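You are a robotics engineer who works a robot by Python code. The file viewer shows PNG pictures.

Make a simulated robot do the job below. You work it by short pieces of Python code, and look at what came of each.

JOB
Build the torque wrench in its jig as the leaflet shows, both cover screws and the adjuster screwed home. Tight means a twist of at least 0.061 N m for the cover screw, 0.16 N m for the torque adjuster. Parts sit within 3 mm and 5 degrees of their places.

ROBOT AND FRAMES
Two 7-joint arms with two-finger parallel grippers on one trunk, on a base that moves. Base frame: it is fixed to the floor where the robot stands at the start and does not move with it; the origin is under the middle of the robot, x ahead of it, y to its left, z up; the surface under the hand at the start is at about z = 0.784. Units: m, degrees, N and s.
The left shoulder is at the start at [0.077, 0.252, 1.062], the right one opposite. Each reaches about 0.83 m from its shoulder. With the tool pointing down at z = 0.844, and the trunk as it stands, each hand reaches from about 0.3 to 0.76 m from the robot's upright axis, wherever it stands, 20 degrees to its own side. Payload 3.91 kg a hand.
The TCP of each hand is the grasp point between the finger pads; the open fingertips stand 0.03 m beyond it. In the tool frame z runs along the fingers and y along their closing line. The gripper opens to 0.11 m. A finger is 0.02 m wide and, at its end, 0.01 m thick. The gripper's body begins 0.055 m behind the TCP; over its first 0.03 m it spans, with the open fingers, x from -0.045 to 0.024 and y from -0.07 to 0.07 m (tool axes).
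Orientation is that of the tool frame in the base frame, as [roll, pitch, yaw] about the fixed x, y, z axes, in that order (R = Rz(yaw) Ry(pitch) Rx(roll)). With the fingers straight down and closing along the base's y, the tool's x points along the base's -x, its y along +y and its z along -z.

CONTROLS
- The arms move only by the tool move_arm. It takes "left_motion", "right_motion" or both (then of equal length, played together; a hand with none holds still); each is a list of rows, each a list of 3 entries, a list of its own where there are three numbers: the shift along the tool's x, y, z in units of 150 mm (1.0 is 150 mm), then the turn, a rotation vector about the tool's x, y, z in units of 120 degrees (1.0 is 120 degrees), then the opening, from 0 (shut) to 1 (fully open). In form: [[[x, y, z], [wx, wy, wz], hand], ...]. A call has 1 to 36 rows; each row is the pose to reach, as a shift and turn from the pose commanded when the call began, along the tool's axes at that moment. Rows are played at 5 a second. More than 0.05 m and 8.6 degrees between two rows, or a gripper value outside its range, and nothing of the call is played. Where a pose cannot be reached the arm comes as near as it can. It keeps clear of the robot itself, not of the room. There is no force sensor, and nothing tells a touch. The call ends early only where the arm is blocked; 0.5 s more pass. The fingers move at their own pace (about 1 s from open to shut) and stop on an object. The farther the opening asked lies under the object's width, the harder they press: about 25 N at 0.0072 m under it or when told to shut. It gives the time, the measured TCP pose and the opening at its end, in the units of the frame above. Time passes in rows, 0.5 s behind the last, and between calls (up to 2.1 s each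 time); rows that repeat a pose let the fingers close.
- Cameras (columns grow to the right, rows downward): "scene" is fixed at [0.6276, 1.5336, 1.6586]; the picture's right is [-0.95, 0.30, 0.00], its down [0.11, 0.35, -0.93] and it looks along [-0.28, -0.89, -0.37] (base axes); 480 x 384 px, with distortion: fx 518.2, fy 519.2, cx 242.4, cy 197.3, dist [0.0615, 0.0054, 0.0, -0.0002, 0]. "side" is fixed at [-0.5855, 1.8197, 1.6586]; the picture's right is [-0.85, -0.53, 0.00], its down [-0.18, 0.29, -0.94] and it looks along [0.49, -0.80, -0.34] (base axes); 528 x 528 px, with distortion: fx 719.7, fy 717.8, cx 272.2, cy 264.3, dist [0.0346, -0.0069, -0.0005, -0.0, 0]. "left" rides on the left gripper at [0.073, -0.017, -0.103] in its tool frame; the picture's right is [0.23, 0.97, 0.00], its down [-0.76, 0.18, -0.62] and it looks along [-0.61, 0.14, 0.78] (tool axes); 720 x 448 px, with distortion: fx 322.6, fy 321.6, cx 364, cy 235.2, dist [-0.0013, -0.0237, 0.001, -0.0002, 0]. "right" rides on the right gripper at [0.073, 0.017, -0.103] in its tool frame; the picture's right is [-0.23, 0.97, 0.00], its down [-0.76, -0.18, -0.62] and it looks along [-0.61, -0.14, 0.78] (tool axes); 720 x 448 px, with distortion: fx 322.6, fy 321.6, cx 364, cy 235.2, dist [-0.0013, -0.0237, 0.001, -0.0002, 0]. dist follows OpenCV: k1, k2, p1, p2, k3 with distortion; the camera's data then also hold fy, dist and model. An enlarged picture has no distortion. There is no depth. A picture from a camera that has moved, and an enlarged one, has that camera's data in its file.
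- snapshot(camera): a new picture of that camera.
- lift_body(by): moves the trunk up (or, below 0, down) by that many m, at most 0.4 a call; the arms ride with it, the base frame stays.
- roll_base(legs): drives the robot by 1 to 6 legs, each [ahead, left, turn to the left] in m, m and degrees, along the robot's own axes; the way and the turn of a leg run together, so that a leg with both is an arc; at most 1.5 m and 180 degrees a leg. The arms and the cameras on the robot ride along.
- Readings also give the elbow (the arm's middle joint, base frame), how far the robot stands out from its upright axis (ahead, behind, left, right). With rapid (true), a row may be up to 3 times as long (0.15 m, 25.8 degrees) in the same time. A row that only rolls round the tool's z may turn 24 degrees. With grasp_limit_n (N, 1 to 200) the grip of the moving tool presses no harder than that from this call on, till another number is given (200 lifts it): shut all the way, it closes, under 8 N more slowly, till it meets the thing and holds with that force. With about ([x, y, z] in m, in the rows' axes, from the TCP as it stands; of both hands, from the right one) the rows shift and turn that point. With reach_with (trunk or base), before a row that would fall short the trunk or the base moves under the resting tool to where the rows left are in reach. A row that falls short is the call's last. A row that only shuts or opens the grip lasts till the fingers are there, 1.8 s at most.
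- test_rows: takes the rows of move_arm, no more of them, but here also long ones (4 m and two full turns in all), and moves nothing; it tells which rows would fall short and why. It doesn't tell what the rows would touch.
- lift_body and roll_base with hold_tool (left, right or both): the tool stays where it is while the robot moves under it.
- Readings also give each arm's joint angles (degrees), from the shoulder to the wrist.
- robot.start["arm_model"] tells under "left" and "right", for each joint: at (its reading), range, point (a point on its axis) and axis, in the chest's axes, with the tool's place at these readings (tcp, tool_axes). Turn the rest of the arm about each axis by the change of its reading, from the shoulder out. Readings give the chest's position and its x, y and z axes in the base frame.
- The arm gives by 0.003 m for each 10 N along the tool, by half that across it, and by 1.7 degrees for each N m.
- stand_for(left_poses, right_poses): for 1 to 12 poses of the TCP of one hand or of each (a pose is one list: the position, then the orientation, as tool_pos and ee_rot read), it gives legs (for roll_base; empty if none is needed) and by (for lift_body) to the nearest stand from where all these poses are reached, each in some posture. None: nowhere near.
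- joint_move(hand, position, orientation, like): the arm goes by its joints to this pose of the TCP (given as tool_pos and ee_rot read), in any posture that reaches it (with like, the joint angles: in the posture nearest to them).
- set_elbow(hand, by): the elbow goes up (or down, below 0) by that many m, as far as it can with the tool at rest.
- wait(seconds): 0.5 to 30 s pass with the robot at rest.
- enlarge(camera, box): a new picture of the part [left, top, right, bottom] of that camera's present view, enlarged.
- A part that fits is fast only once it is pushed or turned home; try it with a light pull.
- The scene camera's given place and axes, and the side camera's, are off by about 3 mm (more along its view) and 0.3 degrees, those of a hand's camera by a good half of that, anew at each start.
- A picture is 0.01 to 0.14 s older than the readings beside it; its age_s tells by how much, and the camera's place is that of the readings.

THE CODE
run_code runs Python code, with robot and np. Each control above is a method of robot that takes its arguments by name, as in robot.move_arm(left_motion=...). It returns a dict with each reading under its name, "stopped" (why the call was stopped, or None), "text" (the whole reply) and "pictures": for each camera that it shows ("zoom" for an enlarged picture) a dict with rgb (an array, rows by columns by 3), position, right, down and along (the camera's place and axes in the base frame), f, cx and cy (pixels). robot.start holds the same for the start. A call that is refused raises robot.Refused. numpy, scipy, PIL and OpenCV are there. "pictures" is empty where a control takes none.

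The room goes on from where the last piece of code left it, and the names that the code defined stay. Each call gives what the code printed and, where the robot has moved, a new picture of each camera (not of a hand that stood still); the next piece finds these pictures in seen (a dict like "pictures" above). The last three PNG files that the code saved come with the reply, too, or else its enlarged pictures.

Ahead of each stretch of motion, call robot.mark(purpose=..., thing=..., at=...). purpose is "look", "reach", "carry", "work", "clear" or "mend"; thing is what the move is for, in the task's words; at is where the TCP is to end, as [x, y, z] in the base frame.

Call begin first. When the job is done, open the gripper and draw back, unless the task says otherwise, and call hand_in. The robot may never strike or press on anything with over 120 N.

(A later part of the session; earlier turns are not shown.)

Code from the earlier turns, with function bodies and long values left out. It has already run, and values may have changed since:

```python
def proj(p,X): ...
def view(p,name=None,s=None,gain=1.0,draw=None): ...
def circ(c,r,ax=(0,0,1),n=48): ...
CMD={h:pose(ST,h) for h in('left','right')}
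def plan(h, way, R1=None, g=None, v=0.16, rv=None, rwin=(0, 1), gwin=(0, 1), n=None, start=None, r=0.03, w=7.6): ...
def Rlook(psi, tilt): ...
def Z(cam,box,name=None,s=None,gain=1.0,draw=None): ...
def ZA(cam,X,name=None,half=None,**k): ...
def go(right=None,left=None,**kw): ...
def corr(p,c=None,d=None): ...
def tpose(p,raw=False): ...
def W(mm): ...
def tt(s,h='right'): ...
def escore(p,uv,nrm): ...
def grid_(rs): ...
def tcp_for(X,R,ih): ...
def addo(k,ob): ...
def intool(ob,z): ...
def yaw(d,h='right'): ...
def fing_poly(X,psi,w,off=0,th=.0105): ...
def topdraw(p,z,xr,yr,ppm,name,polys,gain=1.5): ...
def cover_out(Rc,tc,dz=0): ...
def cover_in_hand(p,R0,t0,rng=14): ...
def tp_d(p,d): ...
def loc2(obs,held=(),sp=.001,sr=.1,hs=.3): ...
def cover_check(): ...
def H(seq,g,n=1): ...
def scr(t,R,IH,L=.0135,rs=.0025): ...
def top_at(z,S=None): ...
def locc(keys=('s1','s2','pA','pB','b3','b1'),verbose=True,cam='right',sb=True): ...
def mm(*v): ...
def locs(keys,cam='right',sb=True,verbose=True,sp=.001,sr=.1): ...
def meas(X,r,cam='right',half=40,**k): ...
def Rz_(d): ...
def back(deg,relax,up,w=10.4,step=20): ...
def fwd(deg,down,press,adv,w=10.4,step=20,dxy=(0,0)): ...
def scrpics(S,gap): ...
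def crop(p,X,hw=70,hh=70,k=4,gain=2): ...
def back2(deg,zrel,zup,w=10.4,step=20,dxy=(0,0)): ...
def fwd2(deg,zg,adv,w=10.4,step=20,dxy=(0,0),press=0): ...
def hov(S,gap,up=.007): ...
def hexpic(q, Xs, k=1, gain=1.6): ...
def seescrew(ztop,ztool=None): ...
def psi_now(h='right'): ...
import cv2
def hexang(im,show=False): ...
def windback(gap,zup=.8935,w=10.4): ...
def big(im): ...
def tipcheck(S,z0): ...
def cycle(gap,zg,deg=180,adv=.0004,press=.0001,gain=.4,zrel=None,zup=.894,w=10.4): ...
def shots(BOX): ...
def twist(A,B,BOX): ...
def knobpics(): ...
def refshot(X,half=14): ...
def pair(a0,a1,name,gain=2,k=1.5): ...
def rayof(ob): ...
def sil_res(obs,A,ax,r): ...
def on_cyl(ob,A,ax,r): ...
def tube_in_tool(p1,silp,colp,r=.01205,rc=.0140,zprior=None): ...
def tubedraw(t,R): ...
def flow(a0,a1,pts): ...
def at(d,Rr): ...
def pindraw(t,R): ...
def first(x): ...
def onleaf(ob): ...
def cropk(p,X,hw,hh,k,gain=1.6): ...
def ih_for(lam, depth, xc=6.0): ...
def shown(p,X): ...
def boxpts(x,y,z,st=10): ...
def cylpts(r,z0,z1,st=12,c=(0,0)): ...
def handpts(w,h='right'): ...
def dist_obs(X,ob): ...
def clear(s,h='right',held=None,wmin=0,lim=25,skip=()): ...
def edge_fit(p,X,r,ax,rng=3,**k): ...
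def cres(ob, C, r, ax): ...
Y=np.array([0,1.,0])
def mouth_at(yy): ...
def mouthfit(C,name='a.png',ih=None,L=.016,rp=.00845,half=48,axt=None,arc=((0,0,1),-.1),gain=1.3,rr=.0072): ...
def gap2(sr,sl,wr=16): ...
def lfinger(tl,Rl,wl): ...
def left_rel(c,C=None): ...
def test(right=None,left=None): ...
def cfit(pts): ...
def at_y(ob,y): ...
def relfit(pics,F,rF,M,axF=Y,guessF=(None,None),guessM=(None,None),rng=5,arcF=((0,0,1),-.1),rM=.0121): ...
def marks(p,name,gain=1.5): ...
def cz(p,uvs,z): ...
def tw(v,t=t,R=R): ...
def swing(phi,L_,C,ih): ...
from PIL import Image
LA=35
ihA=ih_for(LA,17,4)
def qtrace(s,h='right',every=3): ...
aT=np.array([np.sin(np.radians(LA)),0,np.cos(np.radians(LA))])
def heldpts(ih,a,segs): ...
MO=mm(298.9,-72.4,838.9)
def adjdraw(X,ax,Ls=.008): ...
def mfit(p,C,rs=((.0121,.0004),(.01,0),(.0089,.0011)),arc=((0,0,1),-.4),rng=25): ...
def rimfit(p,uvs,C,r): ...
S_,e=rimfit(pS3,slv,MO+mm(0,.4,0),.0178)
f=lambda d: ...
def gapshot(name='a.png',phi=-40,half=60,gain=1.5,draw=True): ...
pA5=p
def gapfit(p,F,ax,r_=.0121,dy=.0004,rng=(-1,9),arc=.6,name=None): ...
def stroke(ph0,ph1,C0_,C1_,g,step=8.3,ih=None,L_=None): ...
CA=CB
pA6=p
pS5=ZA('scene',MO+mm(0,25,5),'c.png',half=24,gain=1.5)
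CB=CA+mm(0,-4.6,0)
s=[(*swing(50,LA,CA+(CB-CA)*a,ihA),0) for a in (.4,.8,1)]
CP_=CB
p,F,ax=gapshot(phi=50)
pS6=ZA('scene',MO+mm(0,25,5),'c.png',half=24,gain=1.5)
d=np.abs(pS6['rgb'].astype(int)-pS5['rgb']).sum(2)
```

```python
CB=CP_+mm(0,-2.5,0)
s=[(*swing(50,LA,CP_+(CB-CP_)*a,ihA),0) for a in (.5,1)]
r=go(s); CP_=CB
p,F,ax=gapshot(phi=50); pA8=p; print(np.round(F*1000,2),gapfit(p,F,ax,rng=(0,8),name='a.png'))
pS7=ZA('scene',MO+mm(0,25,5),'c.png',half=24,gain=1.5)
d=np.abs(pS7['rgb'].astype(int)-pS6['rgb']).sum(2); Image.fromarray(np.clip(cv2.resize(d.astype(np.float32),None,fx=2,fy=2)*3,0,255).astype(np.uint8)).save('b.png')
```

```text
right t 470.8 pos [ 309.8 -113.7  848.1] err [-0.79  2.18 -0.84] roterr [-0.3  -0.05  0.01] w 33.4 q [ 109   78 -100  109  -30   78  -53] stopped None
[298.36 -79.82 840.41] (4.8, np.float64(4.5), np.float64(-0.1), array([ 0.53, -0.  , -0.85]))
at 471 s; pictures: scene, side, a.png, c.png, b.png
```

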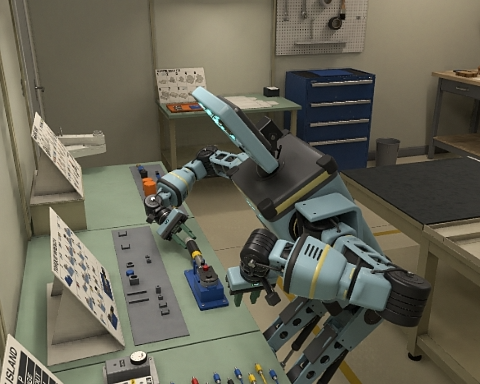

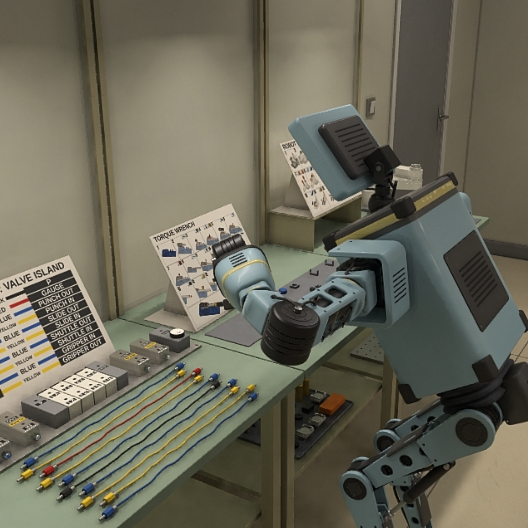

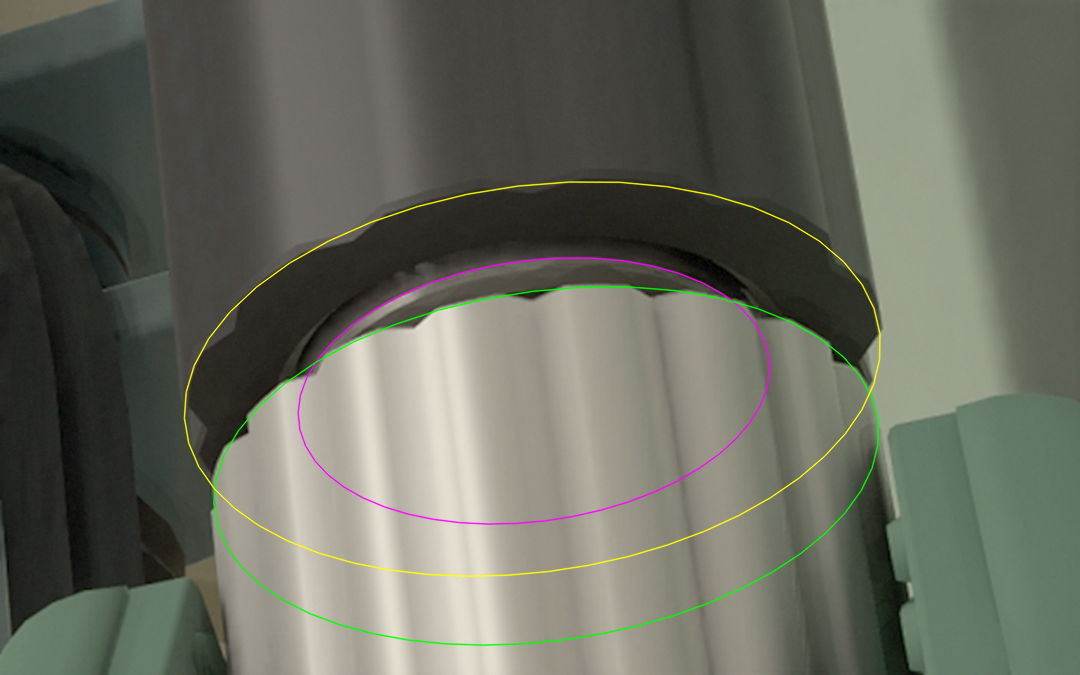

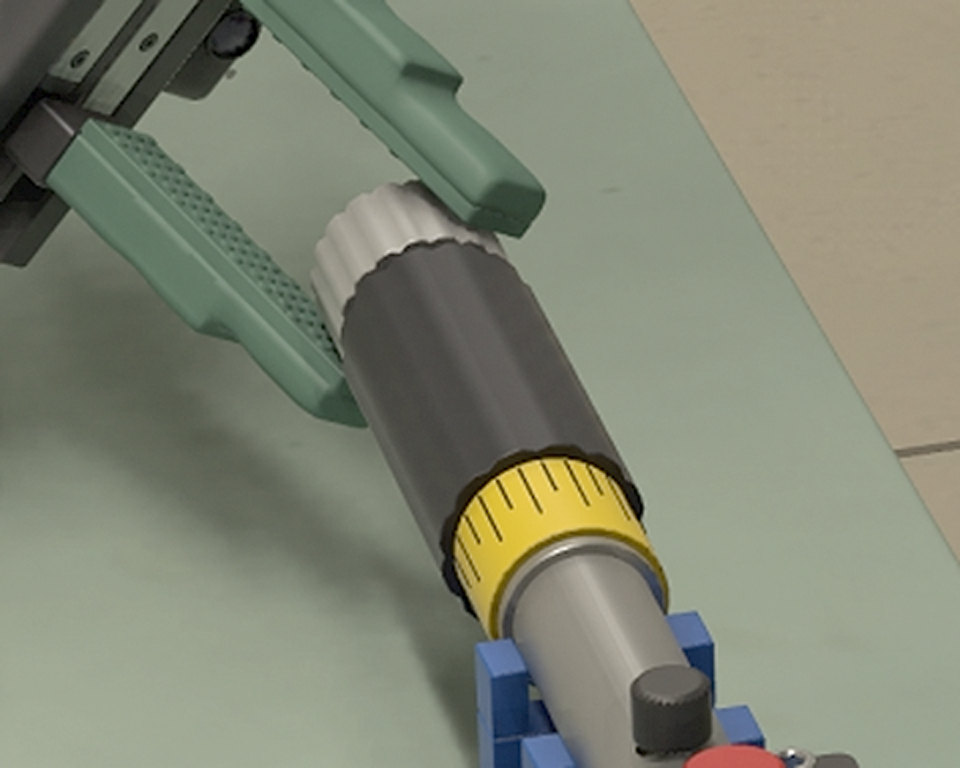

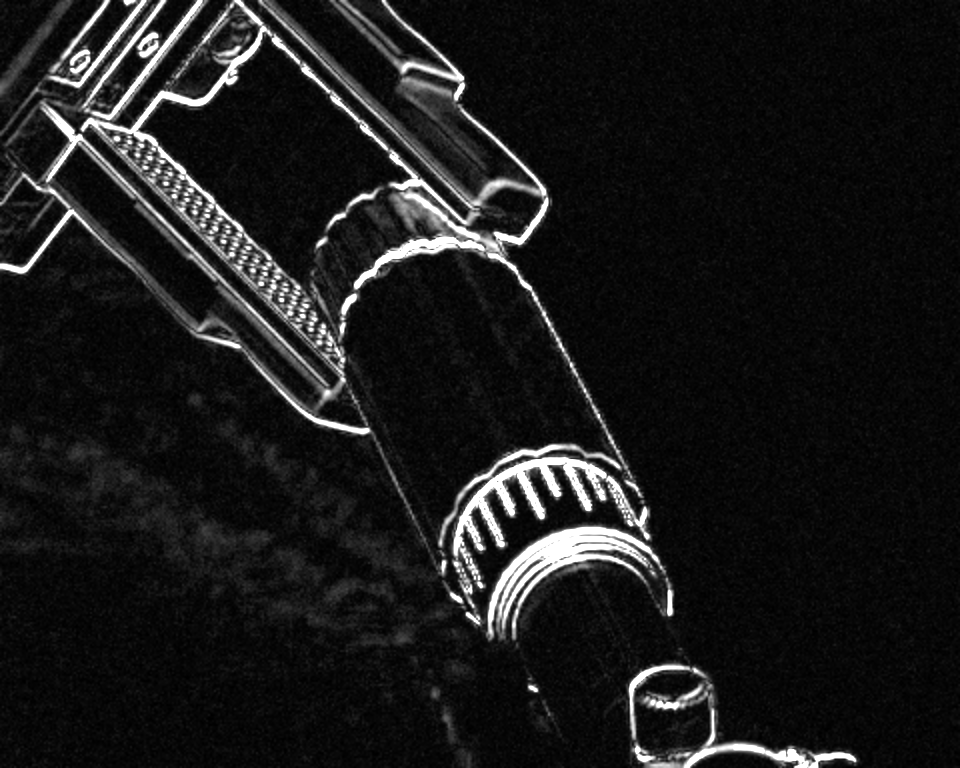

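```python
CN=CA+mm(0,-2.6,0)
s=[(*swing(50,LA,c,ihA),g) for c,g in ((CP_+mm(0,2.5,0),0),(CA+mm(0,-2,0),0),(CA+mm(0,-1,0),0),(CN,W(38)))]
s=H(s,W(38),1)
r=go(s)
p,F,ax=gapshot(phi=50,name='a.png'); pA9=p
pS8=ZA('scene',MO+mm(0,25,5),'c.png',half=24,gain=1.5)
d=np.abs(pS8['rgb'].astype(int)-pS5['rgb']).sum(2); Image.fromarray(np.clip(cv2.resize(d.astype(np.float32),None,fx=2,fy=2)*3,0,255).astype(np.uint8)).save('b.png')
```

```text
right t 472.1 pos [ 309.2 -110.8  848.8] err [-1.39  0.58 -0.14] roterr [-0.24 -0.12  0.01] w 38.1 q [ 109   78 -100  110  -30   78  -52] stopped None
at 472 s; pictures: scene, right, side, a.png, c.png, b.png
```

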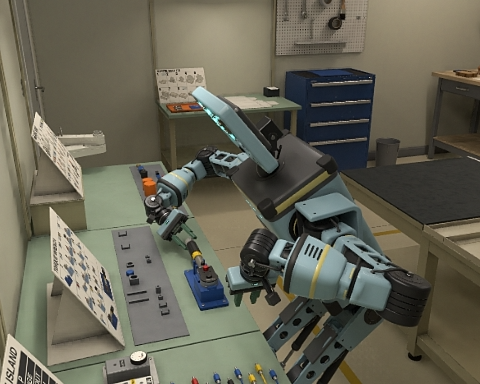

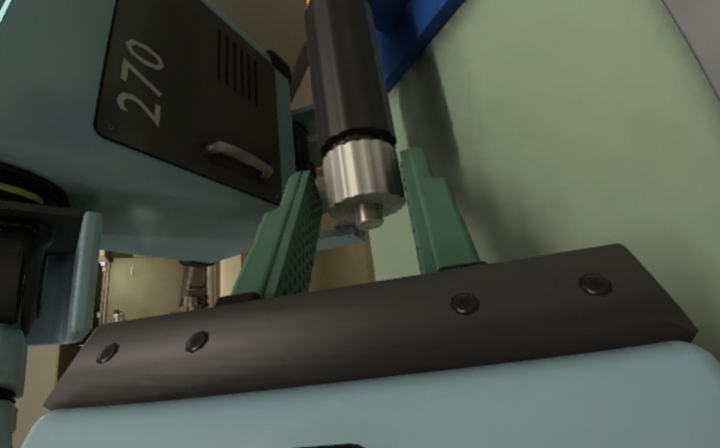

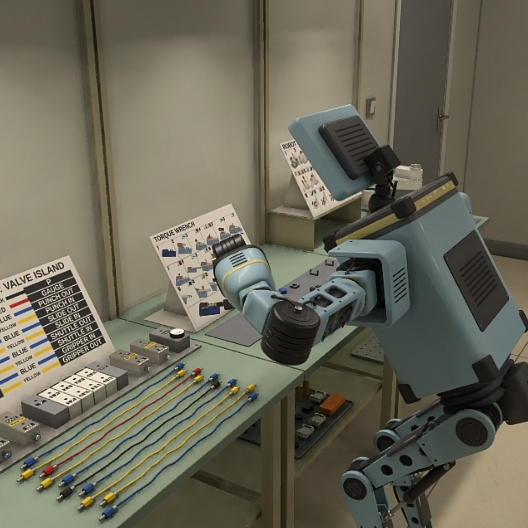

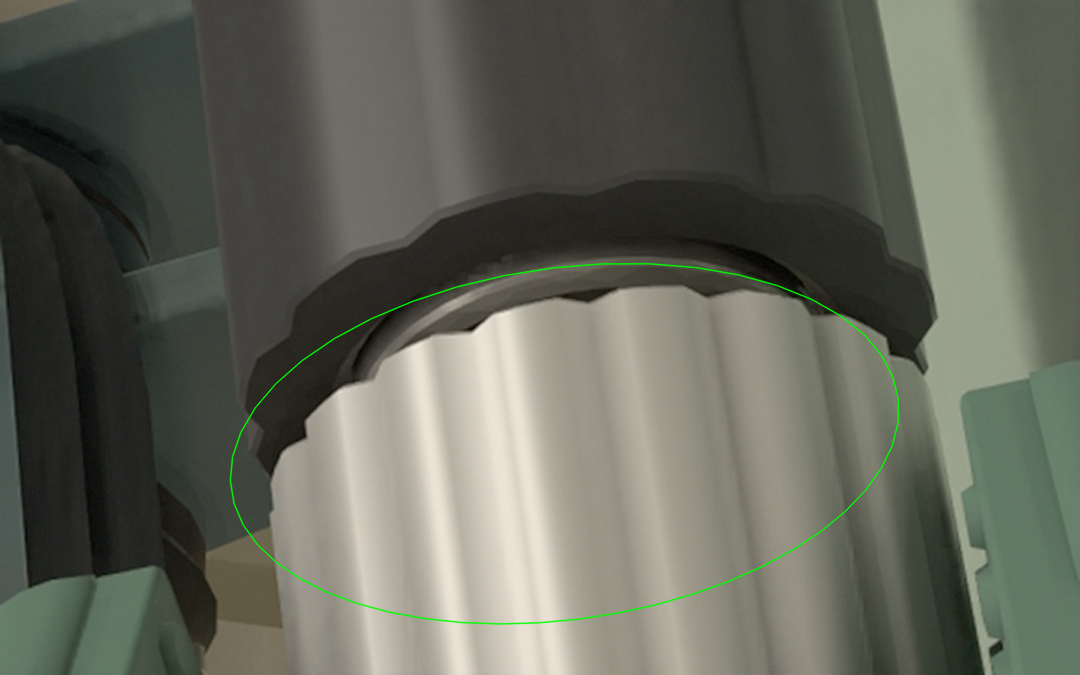

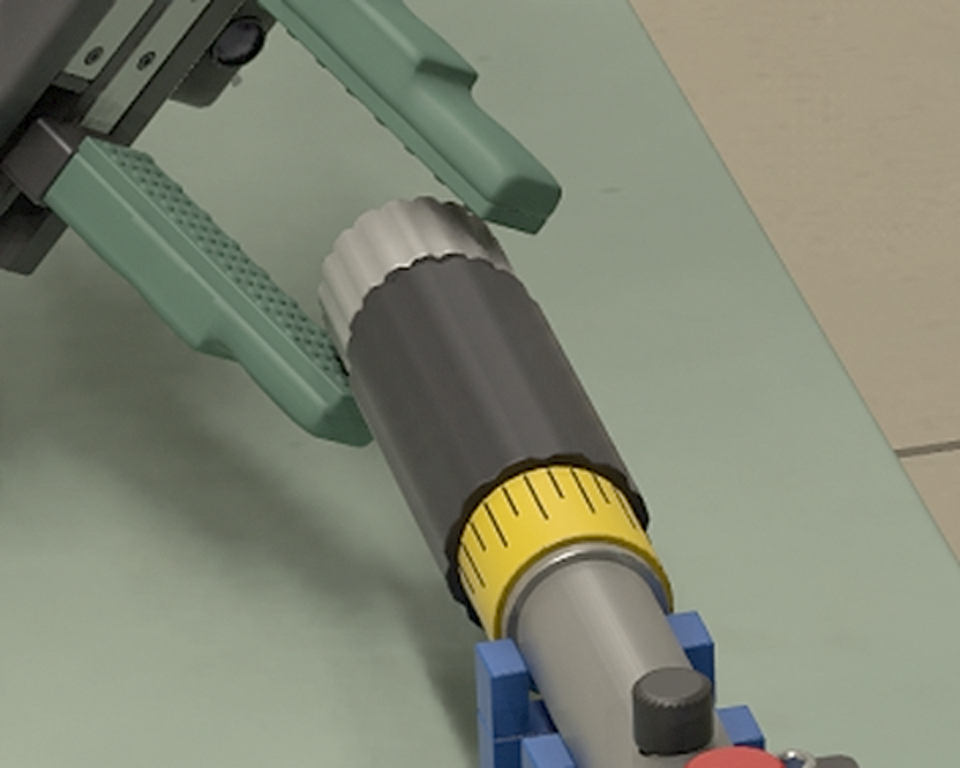

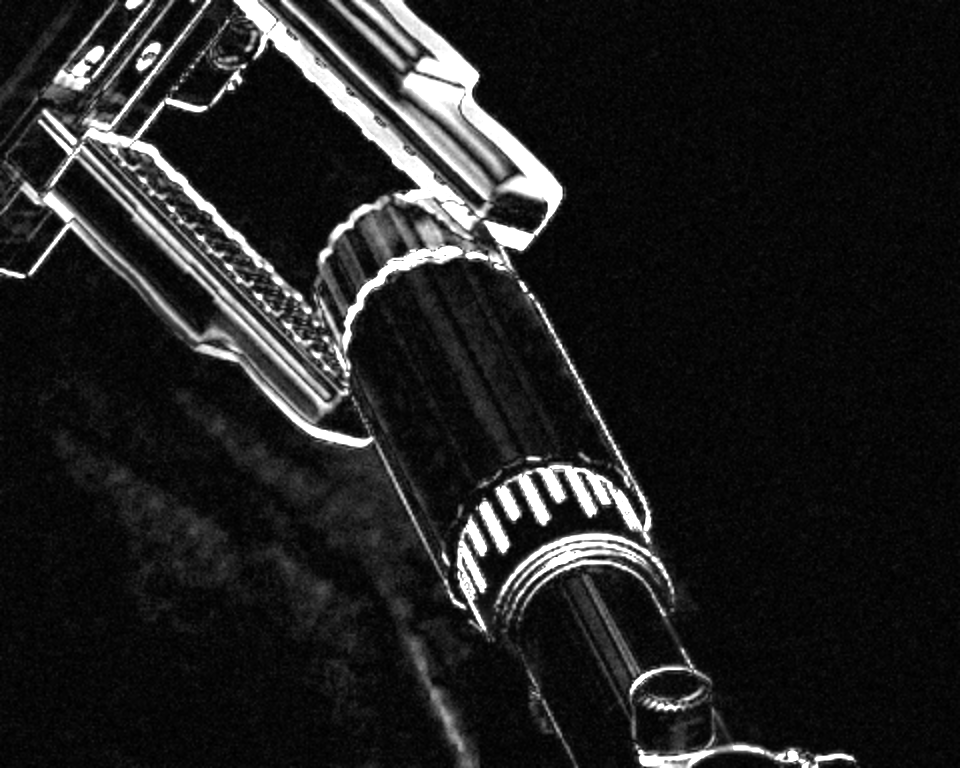

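```python
pz=Z('right',[350,140,470,215],'a.png',gain=1.6)
pS9=ZA('scene',MO+mm(0,-5,5),None,half=16)
view(pS9,'b.png',gain=1.5,draw=[circ(S_,.0178,Y)])
pS10=ZA('scene',mm(299,160,845),'c.png',half=24,gain=1.5)
```

```text
at 472 s; pictures: a.png, b.png, c.png
```

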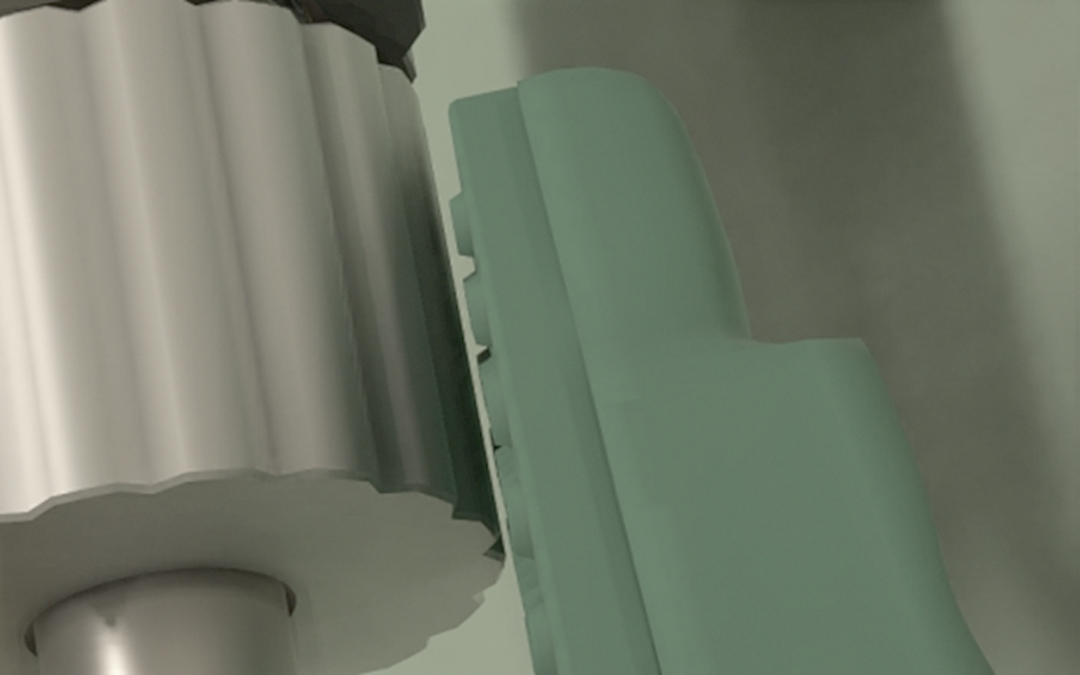

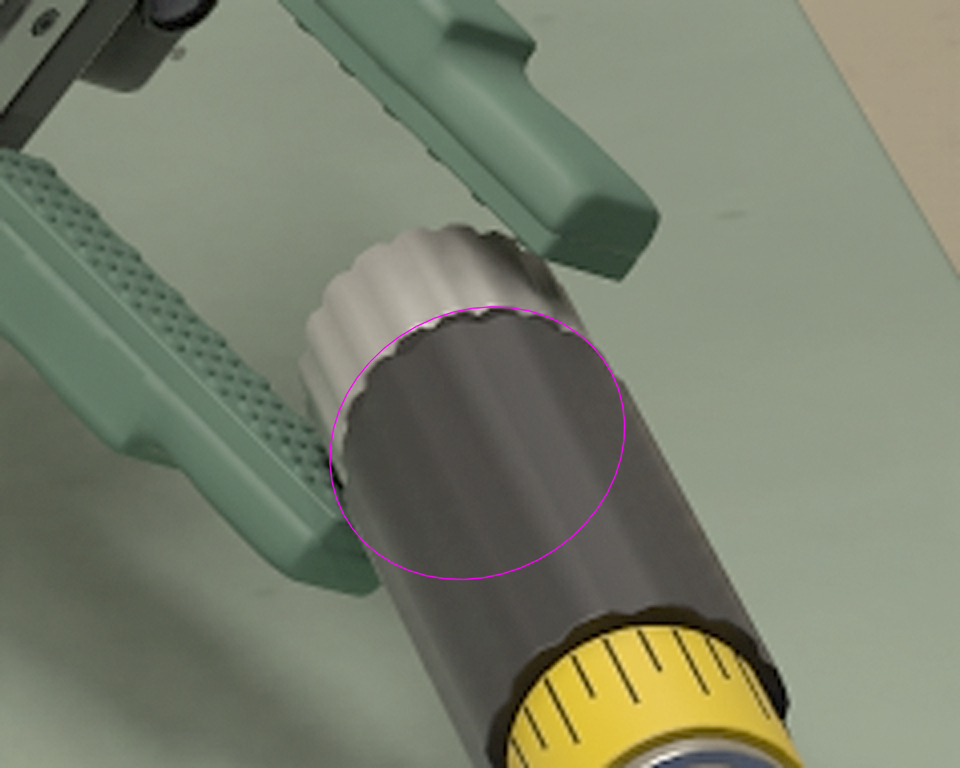

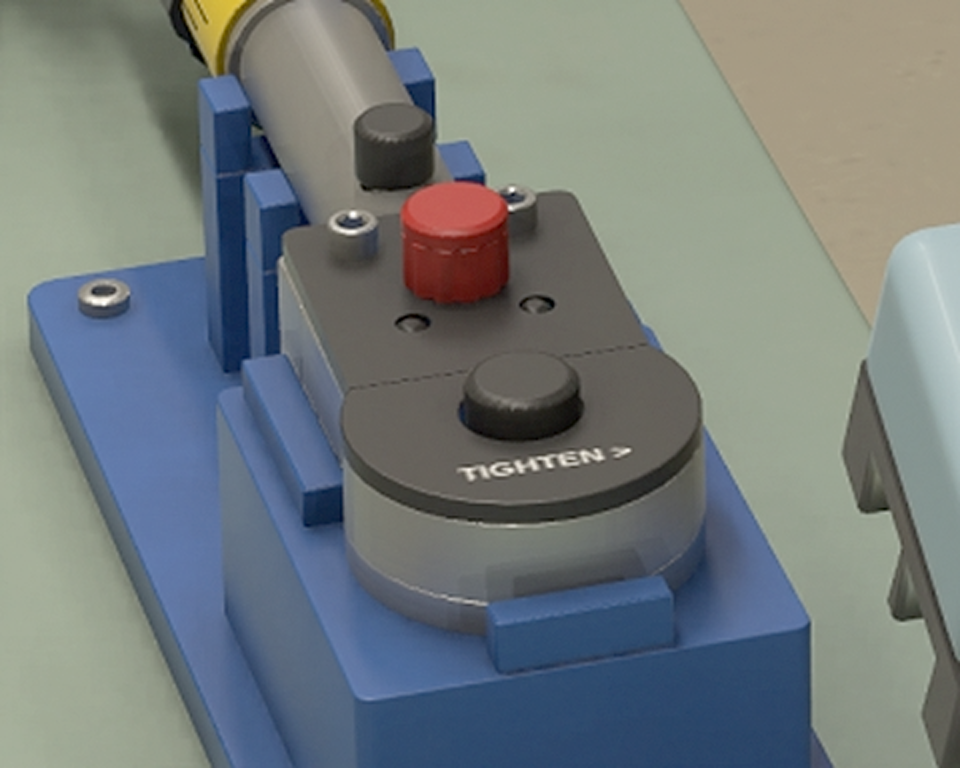

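```python
CN2=CN+mm(0,0,-1.2)
s=stroke(50,-47,CN,CN2,W(43))
s[0]=(s[0][0],s[0][1],W(42))
clear(s,lim=20,skip=('adj','tube'))
r=go(s); PH=-47; CN=CN2
def adjfit(p,X0,ax,name=None,rng=3):
    # adjuster's rear face (boss root r 6.5 and rim) -> lateral and along-view offsets, with its distance held
    q=corr(p); up=np.array(q['position'])-X0; up-=ax*(up@ax); up/=np.linalg.norm(up); sd=np.cross(ax,up)
    th=np.linspace(-1.15,1.15,61); th2=np.linspace(-1.3,1.3,25); best=(-1e9,)
    def pts(C,r_,th): return C+r_*(np.cos(th)[:,None]*up+np.sin(th)[:,None]*sd)
    S=[]
    for C,r_,t_ in ((X0,.0167,th),(X0+ax*.0237,.0167,th),(X0,.0065,th2)):
        uv=proj(q,pts(C,r_,t_)); tg=np.gradient(uv,axis=0); n=np.c_[tg[:,1],-tg[:,0]]; n/=np.linalg.norm(n,axis=1)[:,None]
        J=np.stack([proj(q,pts(C+d*.001,r_,t_))-uv for d in (ax,sd)],0); S.append((uv,n,J))
    uv=np.vstack([a[0] for a in S]); n=np.vstack([a[1] for a in S]); J=np.concatenate([a[2] for a in S],1)
    g=np.arange(-rng,rng+.01,.1); D=np.stack(np.meshgrid(g,g),-1).reshape(-1,2)
    sc=escore(p,uv[None]+np.einsum('dk,kpi->dpi',D,J),n[None]); d=D[sc.argmax()]
    Xm=X0+(ax*d[0]+sd*d[1])/1000
    if name: view(p,name,gain=1.5,draw=[(circ(Xm,.01685,ax),(0,255,0)),(circ(Xm+ax*.0237,.01685,ax),(0,255,0)),(circ(Xm,.0065,ax),(0,255,0))])
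    return Xm,d,sd,round(float(sc.max()),2)
def look(name='a.png',gap=True):
    p=Z('right',[275,112,445,232]); t,R=tpose(p); X=t+R@ihA; ax=R@aT
    Xm,d,sd,sc=adjfit(p,X,ax,name)
    g=gapfit(p,Xm+ax*.0237,ax,rng=(0,6)) if gap else None
    print('along %.1f side %.1f'%tuple(d),np.round(sd,2),sc,'gap',g); return p,d,sd
p,d,sd=look()
```

```text
{('body', 'table'): (9.5, 12)}
right t 475.2 pos [ 289.4 -111.1  847.9] err [ 0.1   0.28 -0.4 ] roterr [-0.2  0.1 -0.1] w 43.1 q [ 123  109 -124  139  -37   26 -143] stopped None
along -0.8 side -1.7 [0.78 0.   0.63] 4.18 gap (4.67, np.float64(2.55), np.float64(2.0), array([0.79, 0.  , 0.62]))
at 475 s; pictures: scene, right, side, a.png
```

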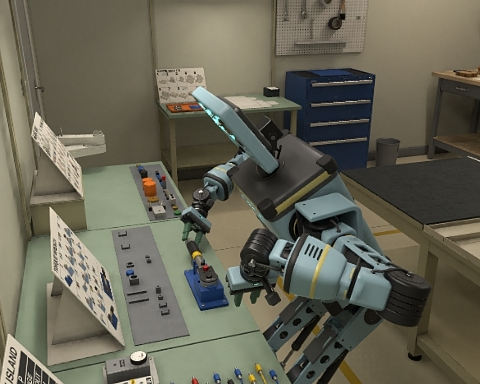

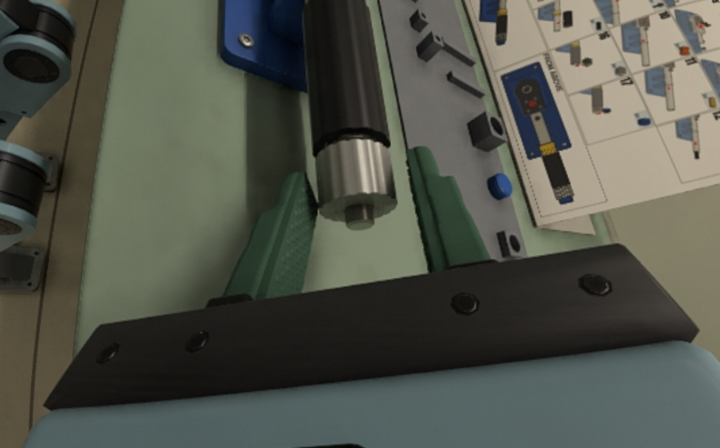

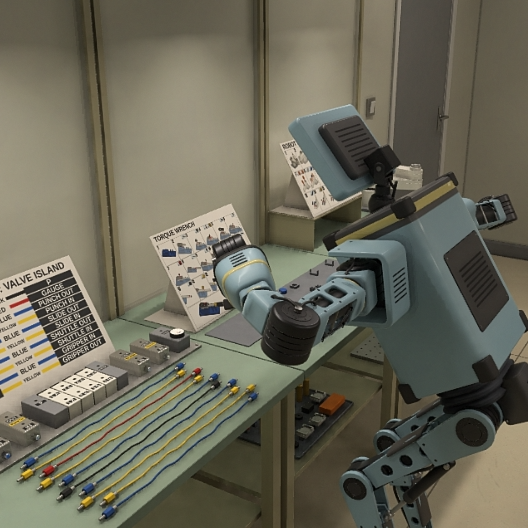

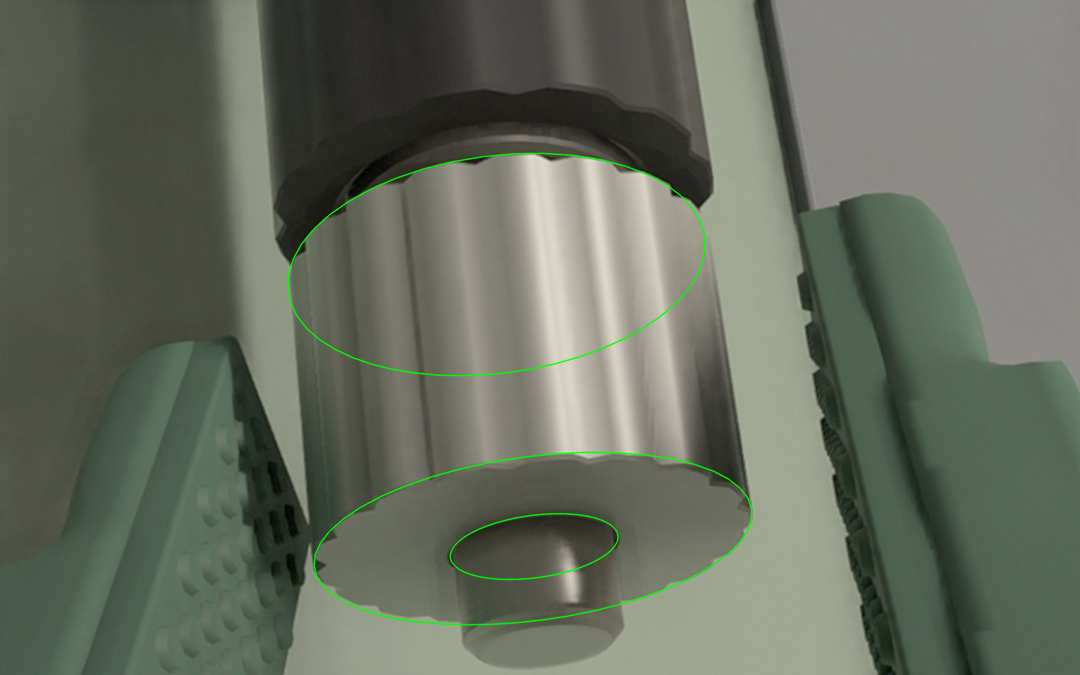

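```python
CN3=CN+mm(-1.0,-.3,-1.4)
def grip_stroke(C,ph0=-47,ph1=50,adv=.8):
    s=[(*swing(ph0,LA,C,ihA),W(38)),(*swing(ph0,LA,C,ihA),0)]
    return s+stroke(ph0,ph1,C,C+mm(0,adv,0),0)
s=grip_stroke(CN3,adv=1.2)
r=go(s); CN=CN3+mm(0,1.2,0); PH=50
def gapfit2(p,F,ax,rng=(-.5,6),name=None):
    q=corr(p); up=np.array(q['position'])-F; up-=ax*(up@ax); up/=np.linalg.norm(up); sd=np.cross(ax,up)
    th=np.linspace(-.75,.75,61); out=[]
    gs=np.arange(*rng,.05); im=p['rgb'].astype(np.float32).mean(2)
    from scipy.ndimage import map_coordinates,gaussian_filter1d
    prof=[]
    for g in np.arange(-3,9,.05):
        uv=proj(q,F+ax*g/1000+.0178*(np.cos(th)[:,None]*up+np.sin(th)[:,None]*sd)); prof.append(np.mean(np.log(5+map_coordinates(im,[uv[:,1],uv[:,0]],order=1))))
    prof=np.array(prof); G=np.arange(-3,9,.05); dp=np.gradient(gaussian_filter1d(prof,3))
    i0=dp.argmin(); k=G>G[i0]+.6; i1=np.argmax(np.where(k,dp,-1))
    return round(G[i0],2),round(G[i1],2),round(G[i1]-G[i0],2)
for nm,pp in (('A5',pA5),('A6',pA6),('A8',pA8),('A9',pA9),('prev',p)):
    t,R=tpose(pp); print(nm,gapfit2(pp,t+R@ihA+R@aT*.0237,R@aT))
def look(name='a.png'):
    p=Z('right',[275,112,445,232]); t,R=tpose(p); X=t+R@ihA; ax=R@aT
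    Xm,d,sd,sc=adjfit(p,X,ax,name)
    print('along %.1f side %.1f'%tuple(d),np.round(sd,2),sc,'gap',gapfit2(p,Xm+ax*.0237,ax)); return p,d,sd
p,d,sd=look(); pS11=ZA('scene',MO+mm(0,25,5),'c.png',half=24,gain=1.5)
```

```text
right t 478.7 pos [ 308.9 -111.8  845.8] err [-0.69 -1.32 -0.54] roterr [0.27 0.08 0.33] w 33.0 q [ 107   78 -100  109  -30   78  -53] stopped None
A5 (np.float64(-0.75), np.float64(5.2), np.float64(5.95))
A6 (np.float64(-0.7), np.float64(5.0), np.float64(5.7))
A8 (np.float64(-0.7), np.float64(5.0), np.float64(5.7))
A9 (np.float64(-0.35), np.float64(2.35), np.float64(2.7))
prev (np.float64(-1.65), np.float64(3.55), np.float64(5.2))
along 0.2 side 0.0 [ 0.53  0.01 -0.85] 4.41 gap (np.float64(-0.85), np.float64(4.4), np.float64(5.25))
at 479 s; pictures: scene, right, side, a.png, c.png
```

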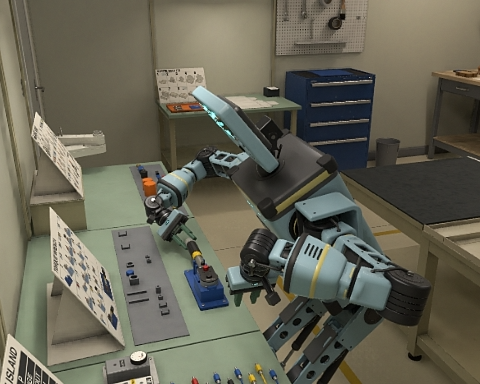

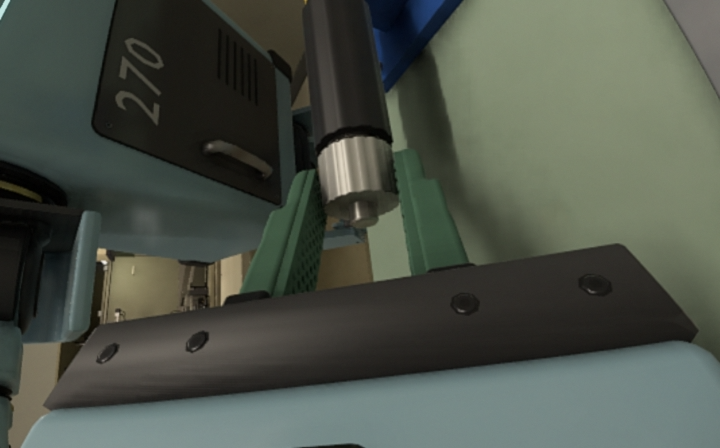

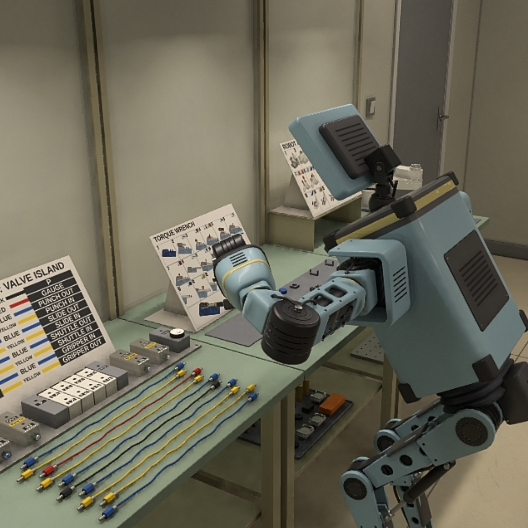

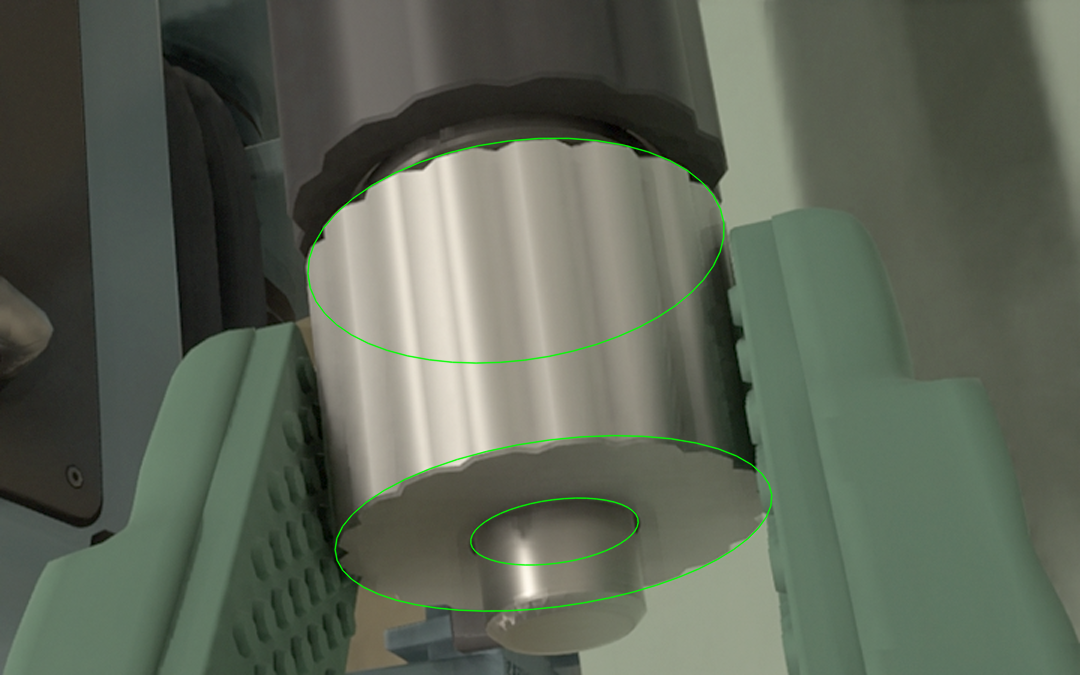

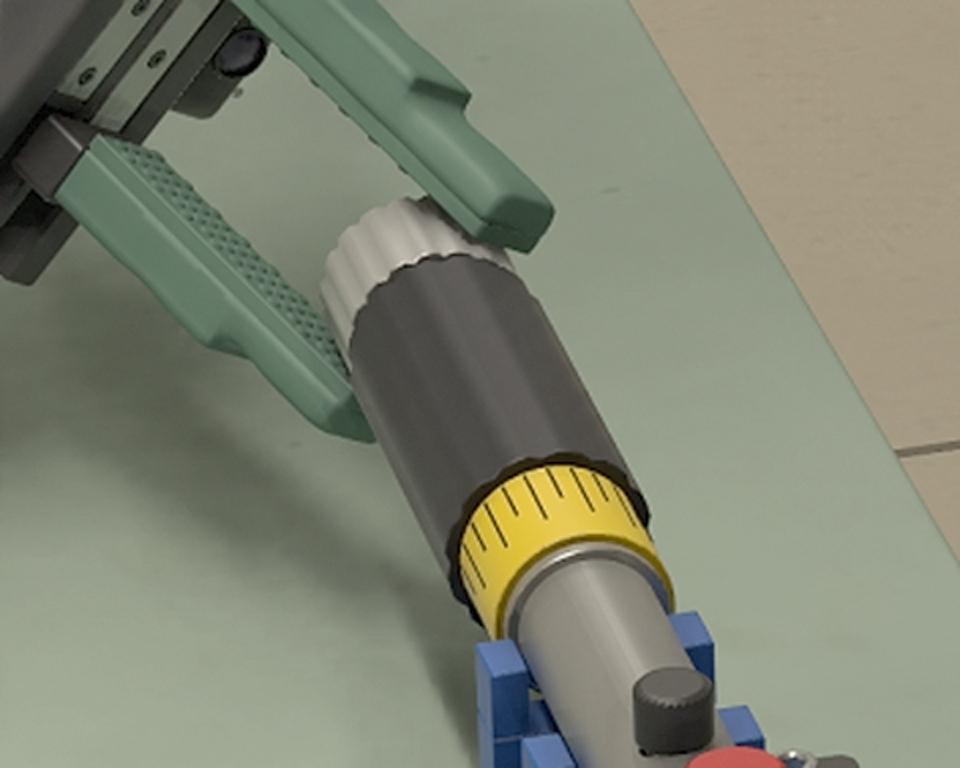

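```python
pH=ZA('scene',mm(299,175,845),None,half=20,gain=1.5)
HC=mm(299,187,853.3)
view(pH,'a.png',gain=1.5,draw=[circ(HC,.025)]); view(pH,'b.png',gain=1.5)
for tilt in (0,8,15):
    RL=Rlook(90,tilt); ihL=ih_for(tilt,11,0); TL=tcp_for(HC,RL,ihL)
    sl=plan('left',[mm(335,400,965),TL+mm(12,30,70),TL+mm(0,0,30)],R1=RL,g=W(70),v=.18,rwin=(0,.7),gwin=(.2,.8))
    sl2=sl+plan('left',[TL],start=sl[-1],v=.06)
    print(tilt,np.round(TL*1000,1),len(sl),tt(sl2,'left'))
    qtrace(sl2,'left',4)
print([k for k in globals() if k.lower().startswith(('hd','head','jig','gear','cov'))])
```

```text
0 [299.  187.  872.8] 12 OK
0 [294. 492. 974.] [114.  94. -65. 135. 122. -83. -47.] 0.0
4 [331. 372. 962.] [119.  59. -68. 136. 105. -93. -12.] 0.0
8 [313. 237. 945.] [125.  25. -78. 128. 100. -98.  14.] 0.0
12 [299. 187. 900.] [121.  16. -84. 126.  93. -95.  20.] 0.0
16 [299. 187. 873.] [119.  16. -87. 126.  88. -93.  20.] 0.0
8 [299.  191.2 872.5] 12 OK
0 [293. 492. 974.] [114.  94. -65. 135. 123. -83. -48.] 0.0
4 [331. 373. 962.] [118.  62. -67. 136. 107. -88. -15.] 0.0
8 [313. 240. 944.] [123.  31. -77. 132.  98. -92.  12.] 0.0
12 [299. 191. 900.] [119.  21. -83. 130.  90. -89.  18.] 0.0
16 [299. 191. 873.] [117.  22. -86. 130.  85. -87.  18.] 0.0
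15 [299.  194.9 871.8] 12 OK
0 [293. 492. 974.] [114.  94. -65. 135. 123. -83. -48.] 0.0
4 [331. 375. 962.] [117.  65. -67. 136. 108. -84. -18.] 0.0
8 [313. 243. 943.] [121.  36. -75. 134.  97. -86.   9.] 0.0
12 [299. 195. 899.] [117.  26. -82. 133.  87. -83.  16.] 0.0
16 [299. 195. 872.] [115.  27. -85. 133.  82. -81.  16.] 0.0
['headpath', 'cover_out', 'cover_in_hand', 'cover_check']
at 479 s; pictures: scene, side, a.png, b.png
```

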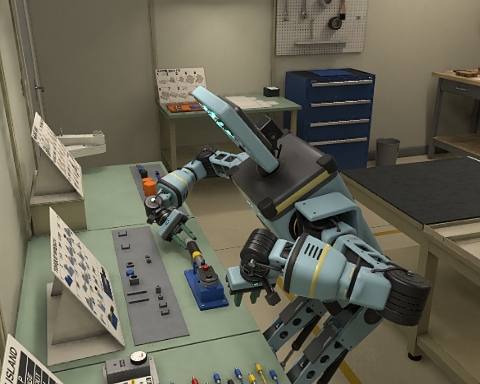

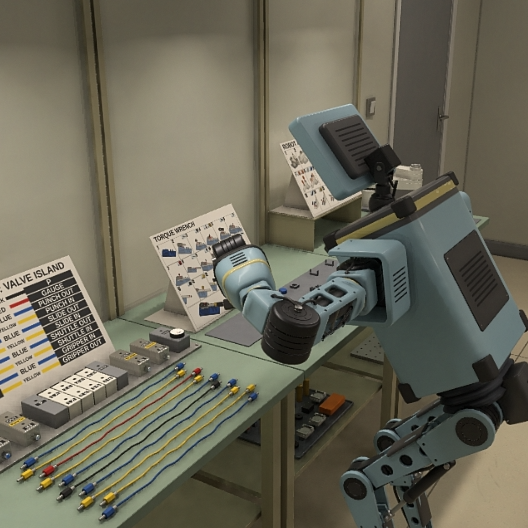

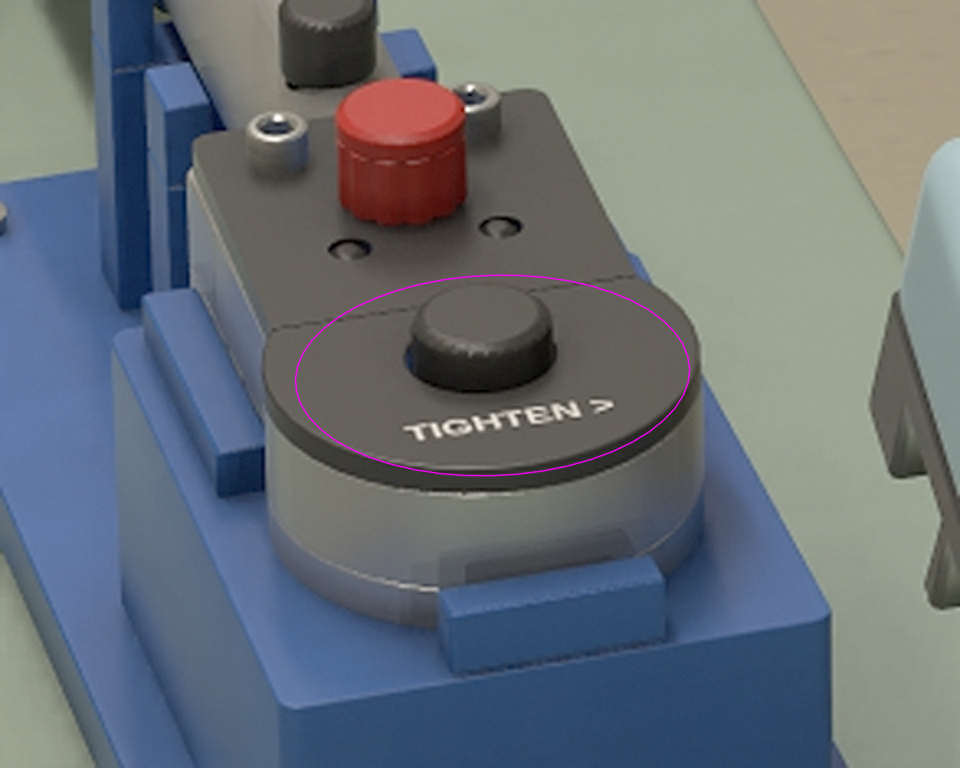

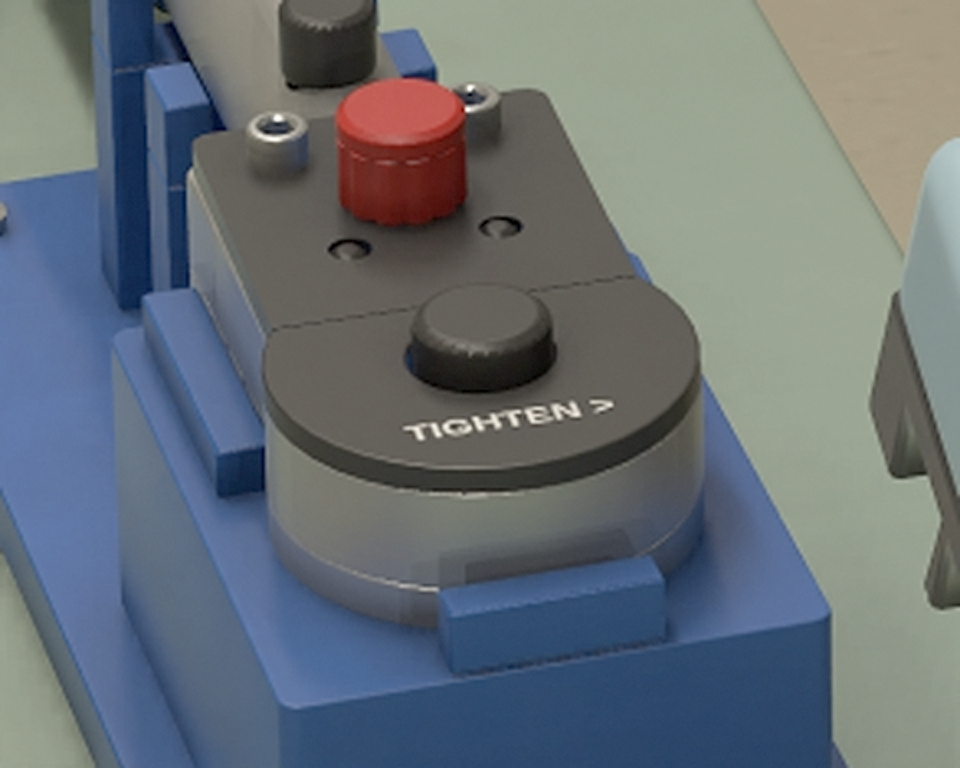

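```python
c_,r_=cz(pH,[(264,368),(290,420),(380,458),(480,465),(580,450),(660,410),(700,350),(680,305)],.8533); print(c_,r_)
HC=mm(c_[0],c_[1],853.3)
RL=Rlook(90,0); ihL=ih_for(0,11,0); TL=tcp_for(HC,RL,ihL); bL=mm(-3,-1,-1.5)
def release_return(C,C2=None,ph0=50,ph1=-47):
    C2=C if C2 is None else C2
    s=[(*swing(ph0,LA,C,ihA),W(42))]
    return s+stroke(ph0,ph1,C,C2,W(43))
CN=CN+mm(0,-.7,0)
sr=release_return(CN)
sl=plan('left',[mm(335,400,965),TL+mm(12,30,70),TL-bL+mm(0,0,28)],R1=RL,g=W(74),n=len(sr),rwin=(0,.7),gwin=(.2,.8))
clear(sl,'left',lim=30); print(min(gap2(sr,sl)))
robot.mark(purpose='reach',thing='ratchet head, to steady it while the torque adjuster is turned',at=[round(float(v),4) for v in TL])
r=go(sr,sl); PH=-47
p,d,sd=look()
pl=ZA('left',HC,None,half=110); t,R=tpose(pl); print('left tool',np.round(t*1000,1),np.round((t-CMD['left'][0])*1000,1))
view(pl,'b.png',gain=1.4,draw=[circ(HC,r_/1000)])
```

```text
[299.3195 181.5485] 27.852118562537804
{('fing', 'jig'): (5.5, 13)}
237
right t 481.9 pos [ 288.6 -112.1  846.8] err [ 0.3  -0.92 -0.1 ] roterr [-0.02 -0.07 -0.07] w 43.0 q [ 121  109 -122  139  -34   26 -145] stopped None
left t 481.9 pos [298.  182.4 900.7] err [-4.32 -0.15 -1.6 ] roterr [ 0.1 -0.1  0.4] w 74.1 q [122  15 -84 125  93 -95  21] stopped None
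along 0.6 side -1.2 [ 0.78 -0.    0.63] 3.83 gap (np.float64(-0.75), np.float64(4.45), np.float64(5.2))
left tool [299.9 181.6 899.5] [-2.4 -1.  -2.8]
at 482 s; pictures: scene, right, left, side, a.png, b.png
```

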